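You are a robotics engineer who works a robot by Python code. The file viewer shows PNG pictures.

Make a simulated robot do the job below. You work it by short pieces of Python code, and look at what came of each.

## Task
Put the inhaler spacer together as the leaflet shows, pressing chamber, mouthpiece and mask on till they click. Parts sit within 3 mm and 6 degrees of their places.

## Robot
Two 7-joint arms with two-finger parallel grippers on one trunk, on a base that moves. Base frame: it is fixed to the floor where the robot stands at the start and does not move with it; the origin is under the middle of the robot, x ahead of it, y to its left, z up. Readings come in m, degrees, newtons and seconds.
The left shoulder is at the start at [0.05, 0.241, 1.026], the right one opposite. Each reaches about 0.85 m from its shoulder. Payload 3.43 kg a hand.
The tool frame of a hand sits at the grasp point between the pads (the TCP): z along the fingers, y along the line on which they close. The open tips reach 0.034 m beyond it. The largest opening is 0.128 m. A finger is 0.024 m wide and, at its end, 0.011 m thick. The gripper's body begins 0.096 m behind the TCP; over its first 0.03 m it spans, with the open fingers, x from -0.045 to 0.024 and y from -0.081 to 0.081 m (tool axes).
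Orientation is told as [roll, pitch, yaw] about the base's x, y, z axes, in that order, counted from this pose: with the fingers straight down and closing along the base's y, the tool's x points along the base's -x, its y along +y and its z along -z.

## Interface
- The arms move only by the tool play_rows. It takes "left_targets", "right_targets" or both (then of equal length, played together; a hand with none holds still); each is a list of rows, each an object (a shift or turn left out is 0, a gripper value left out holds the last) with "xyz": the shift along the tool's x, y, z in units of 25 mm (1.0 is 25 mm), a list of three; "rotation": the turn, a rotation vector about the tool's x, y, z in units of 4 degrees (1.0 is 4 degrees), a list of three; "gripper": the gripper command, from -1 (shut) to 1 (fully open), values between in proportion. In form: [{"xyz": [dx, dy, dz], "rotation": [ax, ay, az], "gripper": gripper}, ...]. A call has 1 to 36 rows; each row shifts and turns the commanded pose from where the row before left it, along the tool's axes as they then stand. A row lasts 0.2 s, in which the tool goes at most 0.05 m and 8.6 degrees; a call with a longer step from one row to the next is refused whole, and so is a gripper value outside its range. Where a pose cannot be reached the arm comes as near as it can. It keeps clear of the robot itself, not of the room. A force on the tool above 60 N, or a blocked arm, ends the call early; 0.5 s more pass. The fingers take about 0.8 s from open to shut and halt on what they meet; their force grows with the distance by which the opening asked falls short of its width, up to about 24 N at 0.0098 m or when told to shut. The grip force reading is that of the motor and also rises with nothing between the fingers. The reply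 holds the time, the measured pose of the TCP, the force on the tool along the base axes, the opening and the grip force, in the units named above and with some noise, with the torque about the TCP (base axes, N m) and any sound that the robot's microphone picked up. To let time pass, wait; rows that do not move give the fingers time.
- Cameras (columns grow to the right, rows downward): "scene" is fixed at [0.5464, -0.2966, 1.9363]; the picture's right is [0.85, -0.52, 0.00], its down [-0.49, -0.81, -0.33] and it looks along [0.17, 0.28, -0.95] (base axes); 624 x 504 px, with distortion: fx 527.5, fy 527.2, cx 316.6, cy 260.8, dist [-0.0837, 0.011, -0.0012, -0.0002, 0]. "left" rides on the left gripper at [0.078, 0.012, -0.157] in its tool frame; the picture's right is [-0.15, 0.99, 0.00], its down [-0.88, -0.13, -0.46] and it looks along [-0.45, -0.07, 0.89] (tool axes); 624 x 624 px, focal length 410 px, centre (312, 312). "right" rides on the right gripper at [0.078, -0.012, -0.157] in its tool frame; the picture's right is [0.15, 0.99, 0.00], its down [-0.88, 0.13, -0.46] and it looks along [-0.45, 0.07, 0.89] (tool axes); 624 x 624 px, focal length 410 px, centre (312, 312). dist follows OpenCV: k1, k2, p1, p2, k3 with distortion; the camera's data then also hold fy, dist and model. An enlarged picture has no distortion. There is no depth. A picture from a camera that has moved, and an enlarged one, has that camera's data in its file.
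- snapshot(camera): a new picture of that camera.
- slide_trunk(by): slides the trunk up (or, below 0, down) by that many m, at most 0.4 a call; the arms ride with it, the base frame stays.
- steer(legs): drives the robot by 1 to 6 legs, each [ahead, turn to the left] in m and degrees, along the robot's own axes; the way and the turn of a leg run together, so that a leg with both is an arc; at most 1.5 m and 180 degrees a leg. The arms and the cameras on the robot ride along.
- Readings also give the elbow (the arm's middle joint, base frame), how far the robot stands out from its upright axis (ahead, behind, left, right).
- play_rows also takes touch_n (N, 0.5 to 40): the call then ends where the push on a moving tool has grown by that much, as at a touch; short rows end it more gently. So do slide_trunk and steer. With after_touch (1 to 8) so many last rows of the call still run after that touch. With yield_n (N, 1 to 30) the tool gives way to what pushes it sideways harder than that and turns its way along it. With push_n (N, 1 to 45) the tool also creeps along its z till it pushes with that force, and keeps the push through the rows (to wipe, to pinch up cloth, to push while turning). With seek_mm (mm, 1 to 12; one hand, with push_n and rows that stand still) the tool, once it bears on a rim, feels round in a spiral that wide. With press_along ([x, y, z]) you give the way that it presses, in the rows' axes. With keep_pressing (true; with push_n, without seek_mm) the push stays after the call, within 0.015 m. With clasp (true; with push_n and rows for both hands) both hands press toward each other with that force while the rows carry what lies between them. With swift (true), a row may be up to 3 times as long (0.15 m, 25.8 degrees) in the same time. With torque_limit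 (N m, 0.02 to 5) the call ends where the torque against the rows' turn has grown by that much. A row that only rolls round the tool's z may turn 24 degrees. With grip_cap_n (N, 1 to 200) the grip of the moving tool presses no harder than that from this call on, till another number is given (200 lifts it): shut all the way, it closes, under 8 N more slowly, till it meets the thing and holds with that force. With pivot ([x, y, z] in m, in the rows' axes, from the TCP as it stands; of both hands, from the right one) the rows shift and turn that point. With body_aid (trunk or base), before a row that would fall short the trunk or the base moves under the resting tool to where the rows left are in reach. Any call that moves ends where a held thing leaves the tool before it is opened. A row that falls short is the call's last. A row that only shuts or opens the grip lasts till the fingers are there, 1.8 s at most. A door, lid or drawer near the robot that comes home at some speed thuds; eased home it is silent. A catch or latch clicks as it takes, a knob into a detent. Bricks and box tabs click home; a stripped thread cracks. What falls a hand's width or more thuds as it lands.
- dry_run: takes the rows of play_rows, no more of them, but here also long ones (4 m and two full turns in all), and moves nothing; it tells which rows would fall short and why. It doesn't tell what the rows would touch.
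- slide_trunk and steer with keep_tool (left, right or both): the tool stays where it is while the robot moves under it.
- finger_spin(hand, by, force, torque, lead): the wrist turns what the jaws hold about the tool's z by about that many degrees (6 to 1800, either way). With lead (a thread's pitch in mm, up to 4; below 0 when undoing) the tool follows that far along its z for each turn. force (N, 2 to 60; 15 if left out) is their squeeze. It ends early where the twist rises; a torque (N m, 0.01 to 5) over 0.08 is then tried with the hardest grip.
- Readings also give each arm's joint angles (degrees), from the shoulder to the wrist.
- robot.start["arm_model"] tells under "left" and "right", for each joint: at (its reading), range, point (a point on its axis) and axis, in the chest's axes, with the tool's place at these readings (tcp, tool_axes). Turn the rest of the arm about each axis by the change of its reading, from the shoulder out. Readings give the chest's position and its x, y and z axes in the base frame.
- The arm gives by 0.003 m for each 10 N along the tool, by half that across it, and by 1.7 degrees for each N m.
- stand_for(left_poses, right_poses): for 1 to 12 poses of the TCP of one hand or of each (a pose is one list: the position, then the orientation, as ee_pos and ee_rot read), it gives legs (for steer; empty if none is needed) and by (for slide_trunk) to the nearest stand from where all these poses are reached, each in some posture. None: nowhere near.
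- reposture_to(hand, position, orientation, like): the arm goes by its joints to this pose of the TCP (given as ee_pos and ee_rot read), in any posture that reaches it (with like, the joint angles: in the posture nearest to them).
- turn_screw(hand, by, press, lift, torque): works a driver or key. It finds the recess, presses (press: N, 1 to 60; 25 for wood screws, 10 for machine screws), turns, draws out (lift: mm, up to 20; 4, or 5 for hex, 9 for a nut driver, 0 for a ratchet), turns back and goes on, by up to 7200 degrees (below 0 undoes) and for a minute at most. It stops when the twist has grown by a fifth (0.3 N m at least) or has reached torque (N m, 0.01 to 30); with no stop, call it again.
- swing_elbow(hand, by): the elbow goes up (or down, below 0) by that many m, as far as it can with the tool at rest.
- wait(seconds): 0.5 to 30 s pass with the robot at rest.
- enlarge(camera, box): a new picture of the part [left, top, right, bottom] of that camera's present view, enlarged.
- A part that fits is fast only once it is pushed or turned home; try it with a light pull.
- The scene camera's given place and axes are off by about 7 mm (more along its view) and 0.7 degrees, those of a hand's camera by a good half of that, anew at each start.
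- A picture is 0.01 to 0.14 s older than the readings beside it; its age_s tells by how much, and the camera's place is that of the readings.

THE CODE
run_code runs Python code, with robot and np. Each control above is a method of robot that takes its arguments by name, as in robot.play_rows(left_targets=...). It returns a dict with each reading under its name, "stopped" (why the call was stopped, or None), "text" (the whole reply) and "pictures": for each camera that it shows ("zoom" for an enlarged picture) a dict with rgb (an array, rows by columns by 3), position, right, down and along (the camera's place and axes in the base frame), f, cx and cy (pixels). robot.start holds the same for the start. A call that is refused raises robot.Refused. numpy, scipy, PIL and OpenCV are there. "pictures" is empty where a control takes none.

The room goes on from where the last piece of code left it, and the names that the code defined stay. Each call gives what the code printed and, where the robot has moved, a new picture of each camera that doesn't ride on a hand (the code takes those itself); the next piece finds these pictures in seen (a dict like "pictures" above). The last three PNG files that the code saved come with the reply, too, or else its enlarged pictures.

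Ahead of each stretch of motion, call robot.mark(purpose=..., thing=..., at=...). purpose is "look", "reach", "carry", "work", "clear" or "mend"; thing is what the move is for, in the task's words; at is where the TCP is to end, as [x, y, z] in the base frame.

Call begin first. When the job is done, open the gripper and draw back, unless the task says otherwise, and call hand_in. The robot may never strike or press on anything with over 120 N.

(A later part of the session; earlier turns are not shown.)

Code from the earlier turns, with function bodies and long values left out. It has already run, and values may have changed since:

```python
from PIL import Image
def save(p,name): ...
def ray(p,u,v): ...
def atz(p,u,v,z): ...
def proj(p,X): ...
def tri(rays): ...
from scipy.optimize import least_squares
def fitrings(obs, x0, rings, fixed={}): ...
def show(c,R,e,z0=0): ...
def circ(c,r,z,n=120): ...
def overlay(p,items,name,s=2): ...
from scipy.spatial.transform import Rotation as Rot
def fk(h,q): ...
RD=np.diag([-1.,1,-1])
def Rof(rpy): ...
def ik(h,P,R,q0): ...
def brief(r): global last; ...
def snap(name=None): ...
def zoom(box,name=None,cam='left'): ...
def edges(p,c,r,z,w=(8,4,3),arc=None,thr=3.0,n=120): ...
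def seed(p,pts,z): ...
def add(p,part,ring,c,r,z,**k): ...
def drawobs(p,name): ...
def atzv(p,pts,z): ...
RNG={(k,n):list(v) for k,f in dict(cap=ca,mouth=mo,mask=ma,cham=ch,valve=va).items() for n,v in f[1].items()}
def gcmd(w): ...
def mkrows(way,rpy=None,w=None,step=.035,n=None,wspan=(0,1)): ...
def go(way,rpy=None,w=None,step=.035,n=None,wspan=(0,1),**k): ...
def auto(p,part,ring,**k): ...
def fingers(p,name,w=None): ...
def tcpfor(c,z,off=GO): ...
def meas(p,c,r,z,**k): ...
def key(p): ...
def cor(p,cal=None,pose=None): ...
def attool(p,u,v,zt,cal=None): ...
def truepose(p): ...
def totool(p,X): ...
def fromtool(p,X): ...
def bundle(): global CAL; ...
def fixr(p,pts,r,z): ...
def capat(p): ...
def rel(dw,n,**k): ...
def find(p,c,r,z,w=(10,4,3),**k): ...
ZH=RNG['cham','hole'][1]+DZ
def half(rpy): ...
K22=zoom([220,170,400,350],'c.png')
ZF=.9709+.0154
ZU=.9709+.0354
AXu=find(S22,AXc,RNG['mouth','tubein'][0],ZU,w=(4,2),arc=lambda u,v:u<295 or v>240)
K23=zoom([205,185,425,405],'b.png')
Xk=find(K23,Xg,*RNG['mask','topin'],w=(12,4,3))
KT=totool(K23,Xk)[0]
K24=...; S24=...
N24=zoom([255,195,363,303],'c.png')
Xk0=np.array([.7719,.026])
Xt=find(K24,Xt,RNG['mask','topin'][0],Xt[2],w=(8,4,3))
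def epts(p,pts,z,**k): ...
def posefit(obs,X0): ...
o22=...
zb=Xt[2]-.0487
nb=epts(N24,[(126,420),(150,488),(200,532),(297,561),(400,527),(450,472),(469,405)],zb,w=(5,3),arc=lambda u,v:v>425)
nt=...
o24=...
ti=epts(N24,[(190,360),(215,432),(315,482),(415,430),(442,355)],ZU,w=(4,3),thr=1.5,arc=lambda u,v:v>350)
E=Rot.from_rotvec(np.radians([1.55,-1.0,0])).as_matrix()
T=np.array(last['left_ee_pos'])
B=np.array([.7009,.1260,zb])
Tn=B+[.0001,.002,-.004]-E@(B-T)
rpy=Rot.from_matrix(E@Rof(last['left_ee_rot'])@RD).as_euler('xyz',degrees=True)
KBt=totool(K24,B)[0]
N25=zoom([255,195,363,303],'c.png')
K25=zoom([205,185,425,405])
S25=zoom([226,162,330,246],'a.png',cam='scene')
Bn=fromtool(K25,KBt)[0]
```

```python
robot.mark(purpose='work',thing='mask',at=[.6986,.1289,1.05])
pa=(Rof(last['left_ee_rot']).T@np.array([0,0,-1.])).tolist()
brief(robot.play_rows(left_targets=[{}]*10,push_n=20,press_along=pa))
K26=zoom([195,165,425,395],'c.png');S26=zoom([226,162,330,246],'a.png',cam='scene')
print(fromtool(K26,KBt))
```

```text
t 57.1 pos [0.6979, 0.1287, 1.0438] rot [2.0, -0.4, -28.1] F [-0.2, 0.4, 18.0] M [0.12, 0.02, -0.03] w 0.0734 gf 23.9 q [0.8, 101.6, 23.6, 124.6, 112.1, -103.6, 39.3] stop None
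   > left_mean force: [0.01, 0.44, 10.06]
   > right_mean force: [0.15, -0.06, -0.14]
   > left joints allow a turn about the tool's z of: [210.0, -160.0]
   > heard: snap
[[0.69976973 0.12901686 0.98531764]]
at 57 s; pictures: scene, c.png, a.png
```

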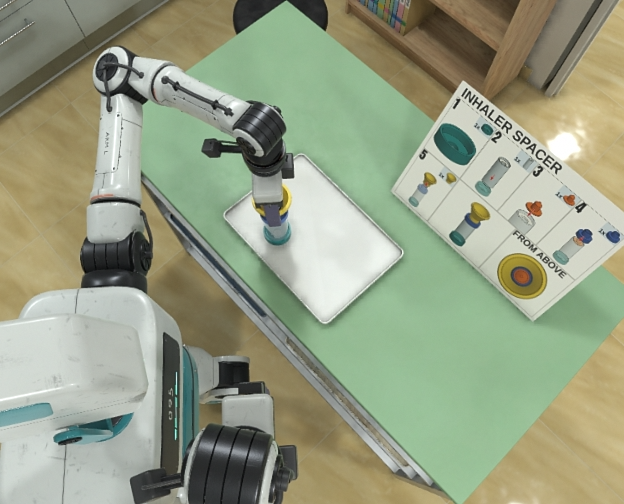

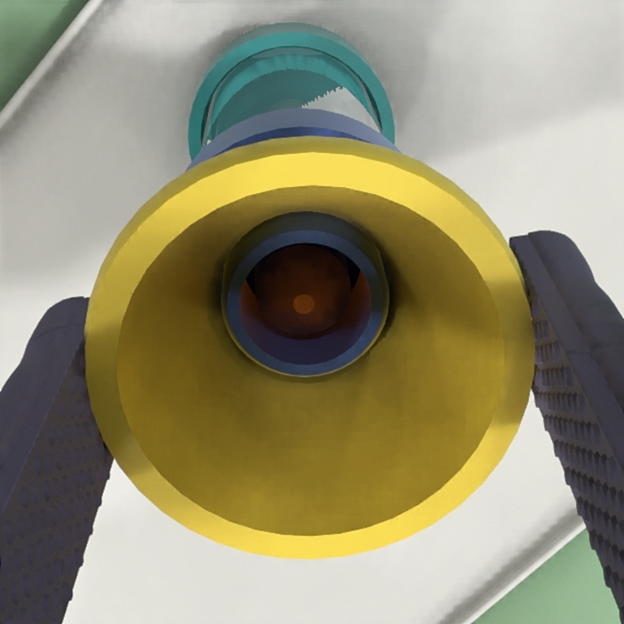

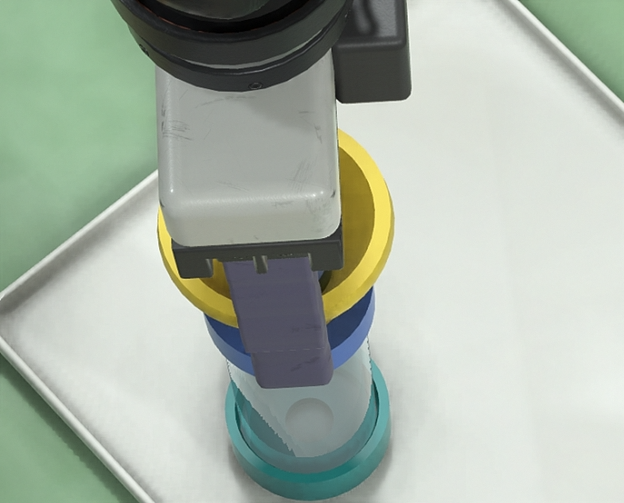

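```python
robot.mark(purpose='work',thing='mask',at=[.698,.129,1.049])
brief(robot.play_rows(left_targets=rel([0,0,.0105],3)))
K27=zoom([195,165,425,395],'c.png')
for p in (K26,K27):
    X=fromtool(p,totool(K26,np.r_[.7003,.128,RNG['cap','top'][1]]))[0];find(p,X,RNG['cap','top'][0],X[2],w=(6,3),arc=lambda u,v:v<140)
```

```text
t 58.1 pos [0.6973, 0.1297, 1.0467] rot [1.7, 0.0, -28.1] F [-0.3, -0.7, -0.6] M [0.02, -0.01, -0.03] w 0.0734 gf 24.0 q [1.1, 101.8, 23.6, 124.2, 112.9, -103.9, 39.1] stop None
   > left joints allow a turn about the tool's z of: [210.0, -160.0]
   found [0.6996 0.1284 0.8808] d 59.5 n 60 e 0.09 tool [ -0.5  -5.1 163. ]
   found [0.6985 0.128  0.8836] d 57.3 n 42 e 0.56 tool [ -1.8  -5.7 163. ]
at 58 s; pictures: scene, c.png
```

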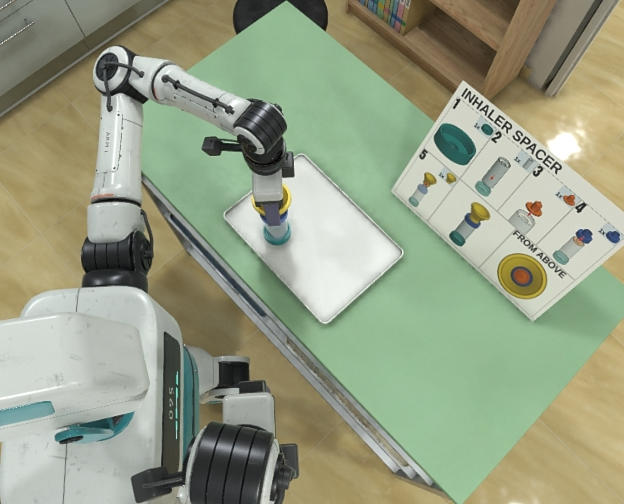

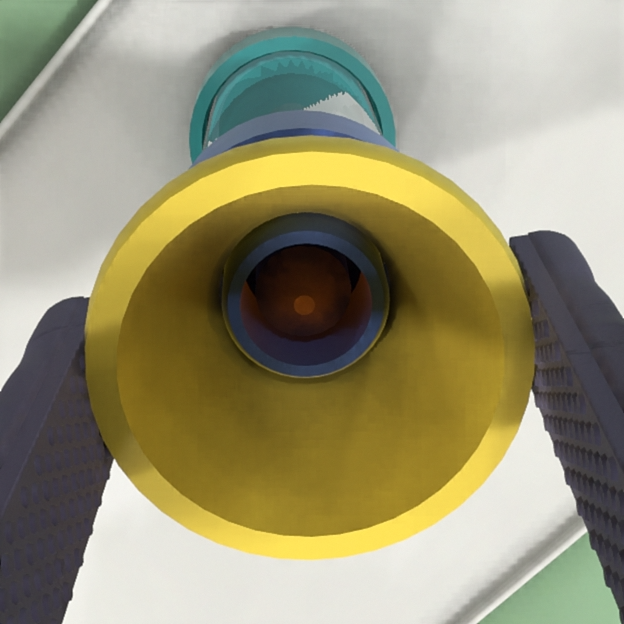

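```python
robot.mark(purpose='carry',thing='inhaler spacer',at=[.6975,.1297,1.044])
brief(robot.play_rows(left_targets=rel([0,0,-.0034],3)))
P0=np.array(last['left_ee_pos']);PE=np.array([.66,.20,1.17])
robot.mark(purpose='clear',thing='inhaler spacer',at=PE.tolist())
brief(robot.play_rows(left_targets=[{'gripper':gcmd(.1)}]))
go([P0+[0,0,.05],P0+[0,0,.09],PE],w=.128,step=.03)
L28=snap('l.png');S28=zoom([222,168,326,252],'a.png',cam='scene')
```

```text
t 59.1 pos [0.6988, 0.1295, 1.0457] rot [1.8, -0.1, -28.1] F [0.7, -0.1, 2.5] M [0.03, 0.01, -0.02] w 0.0734 gf 24.1 q [1.0, 101.6, 23.4, 124.4, 112.5, -103.8, 39.2] stop None
   > left joints allow a turn about the tool's z of: [210.0, -160.0]
t 59.9 pos [0.6978, 0.1295, 1.0432] rot [1.8, -0.1, -28.1] F [-0.6, 0.0, 0.6] M [-0.03, 0.0, -0.03] w 0.0994 gf 0.1 q [1.0, 101.6, 23.3, 124.5, 112.4, -103.7, 39.2] stop None
   > left_mean force: [-0.1, -0.33, 1.66]
   > right_mean force: [0.23, -0.13, 0.15]
   > left joints allow a turn about the tool's z of: [210.0, -160.0]
t 62.0 pos [0.6602, 0.1999, 1.1714] rot [-0.1, 0.1, -28.0] F [0.0, -0.1, 0.4] M [0.04, 0.02, -0.02] w 0.1275 gf 0.0 q [34.1, 123.1, -0.2, 111.5, 132.1, -110.8, 19.1] stop None
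   > left joints allow a turn about the tool's z of: [190.0, -170.0]
at 62 s; pictures: scene, l.png, a.png
```

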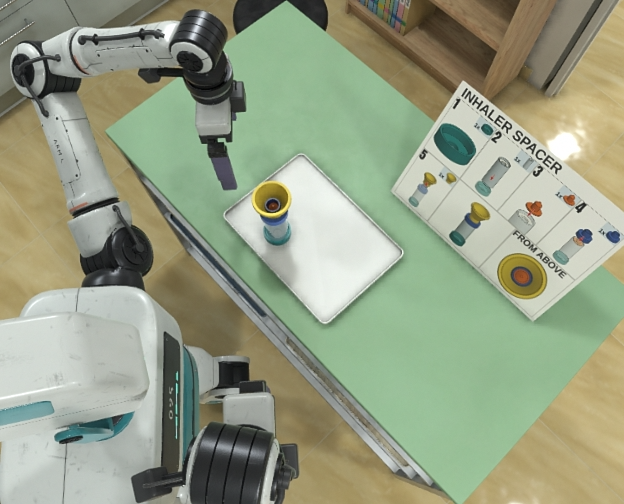

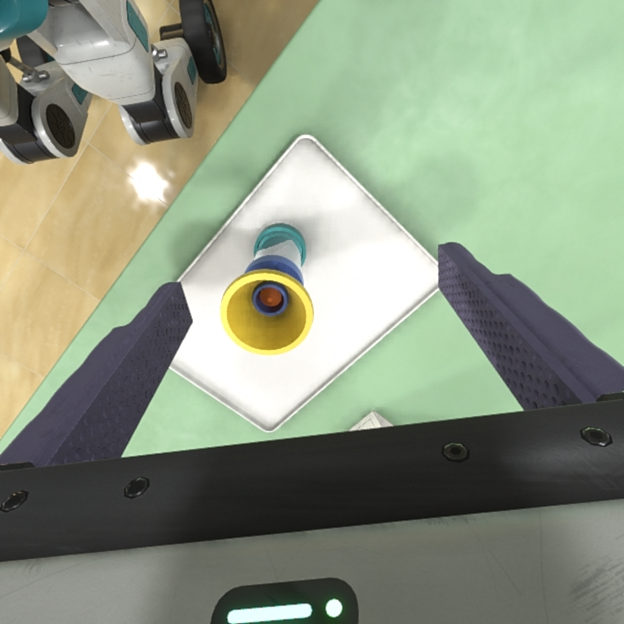

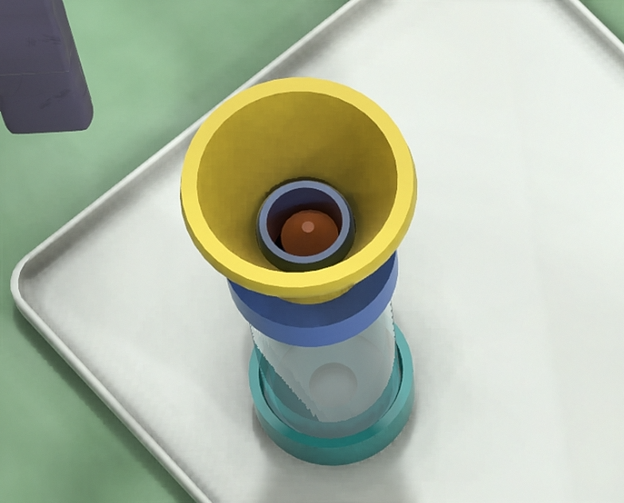

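```python
K28=zoom([195,212,350,367],'c.png')
c=find(S28,[.7008,.127],*RNG['cap','top'],w=(4,2),arc=lambda u,v:v>380)
find(S28,c,RNG['mouth','top'][0],ZF,w=(4,2),arc=lambda u,v:v>288)
find(S28,c,RNG['mouth','tubein'][0],ZU,w=(4,2))
find(S28,c,RNG['valve','stemt'][0],ZH+.0206,w=(4,2),thr=1.5,arc=lambda u,v:v<240)
find(S28,c,RNG['mask','topin'][0],ZF+.0487,w=(5,2))
c2=find(K28,c,*RNG['cap','top'],w=(8,3),arc=lambda u,v:v<135)
find(K28,c2,RNG['mouth','tubein'][0],ZU,w=(5,2));find(K28,c2,RNG['mask','topin'][0],ZF+.0487,w=(8,3))
posefit([(p,meas(p,cc,r,ZF+.0487,w=(6,3))[2],r,.0487) for p,cc in ((S28,c),(K28,c2)) for r in (.03185,)],np.r_[c[:2],ZF]);print(ZF)
```

```text
found [0.7009 0.1267 0.8808] d 59.9 n 53 e 0.11 tool [-70.8 -45.  290.6]
   found [0.701  0.1268 0.9863] d 57.9 n 40 e 0.08 tool [-70.7 -45.  185.1]
   found [0.701  0.1268 1.0063] d 24.7 n 120 e 0.06 tool [-70.7 -45.1 165.1]
   found [0.7018 0.1265 0.9954] d 18.9 n 64 e 0.1 tool [-71.5 -45.  175.9]
   found [0.7013 0.1275 1.035 ] d 63.7 n 120 e 0.09 tool [-70.5 -44.4 136.4]
   found [0.6995 0.1271 0.8808] d 59.7 n 49 e 0.06 tool [-69.4 -45.3 290.6]
   found [0.6999 0.1268 1.0063] d 24.7 n 120 e 0.05 tool [-69.6 -45.6 165.1]
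   found [0.7004 0.1263 1.035 ] d 64.0 n 120 e 0.21 tool [-70.3 -45.9 136.4]
base [0.6997 0.1266 0.9874] lean x,y deg [1.02 0.33] rms 0.391
0.9863
at 62 s; pictures: c.png
```

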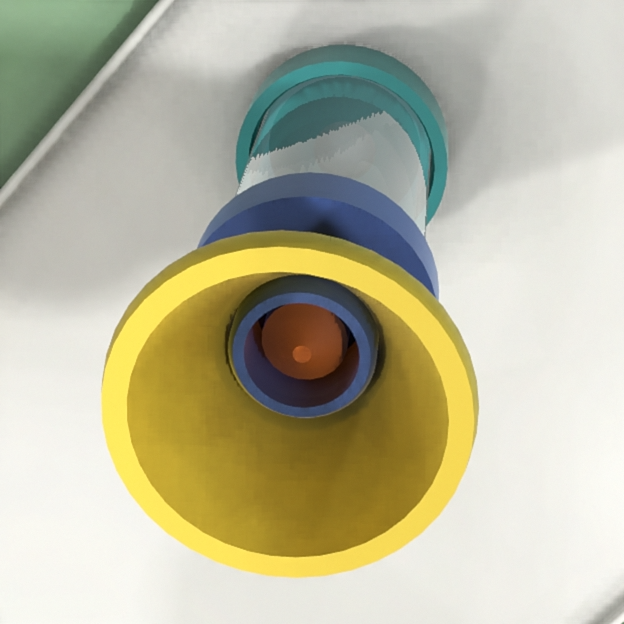

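Request:
hand_in()

```text
Handed in.
```

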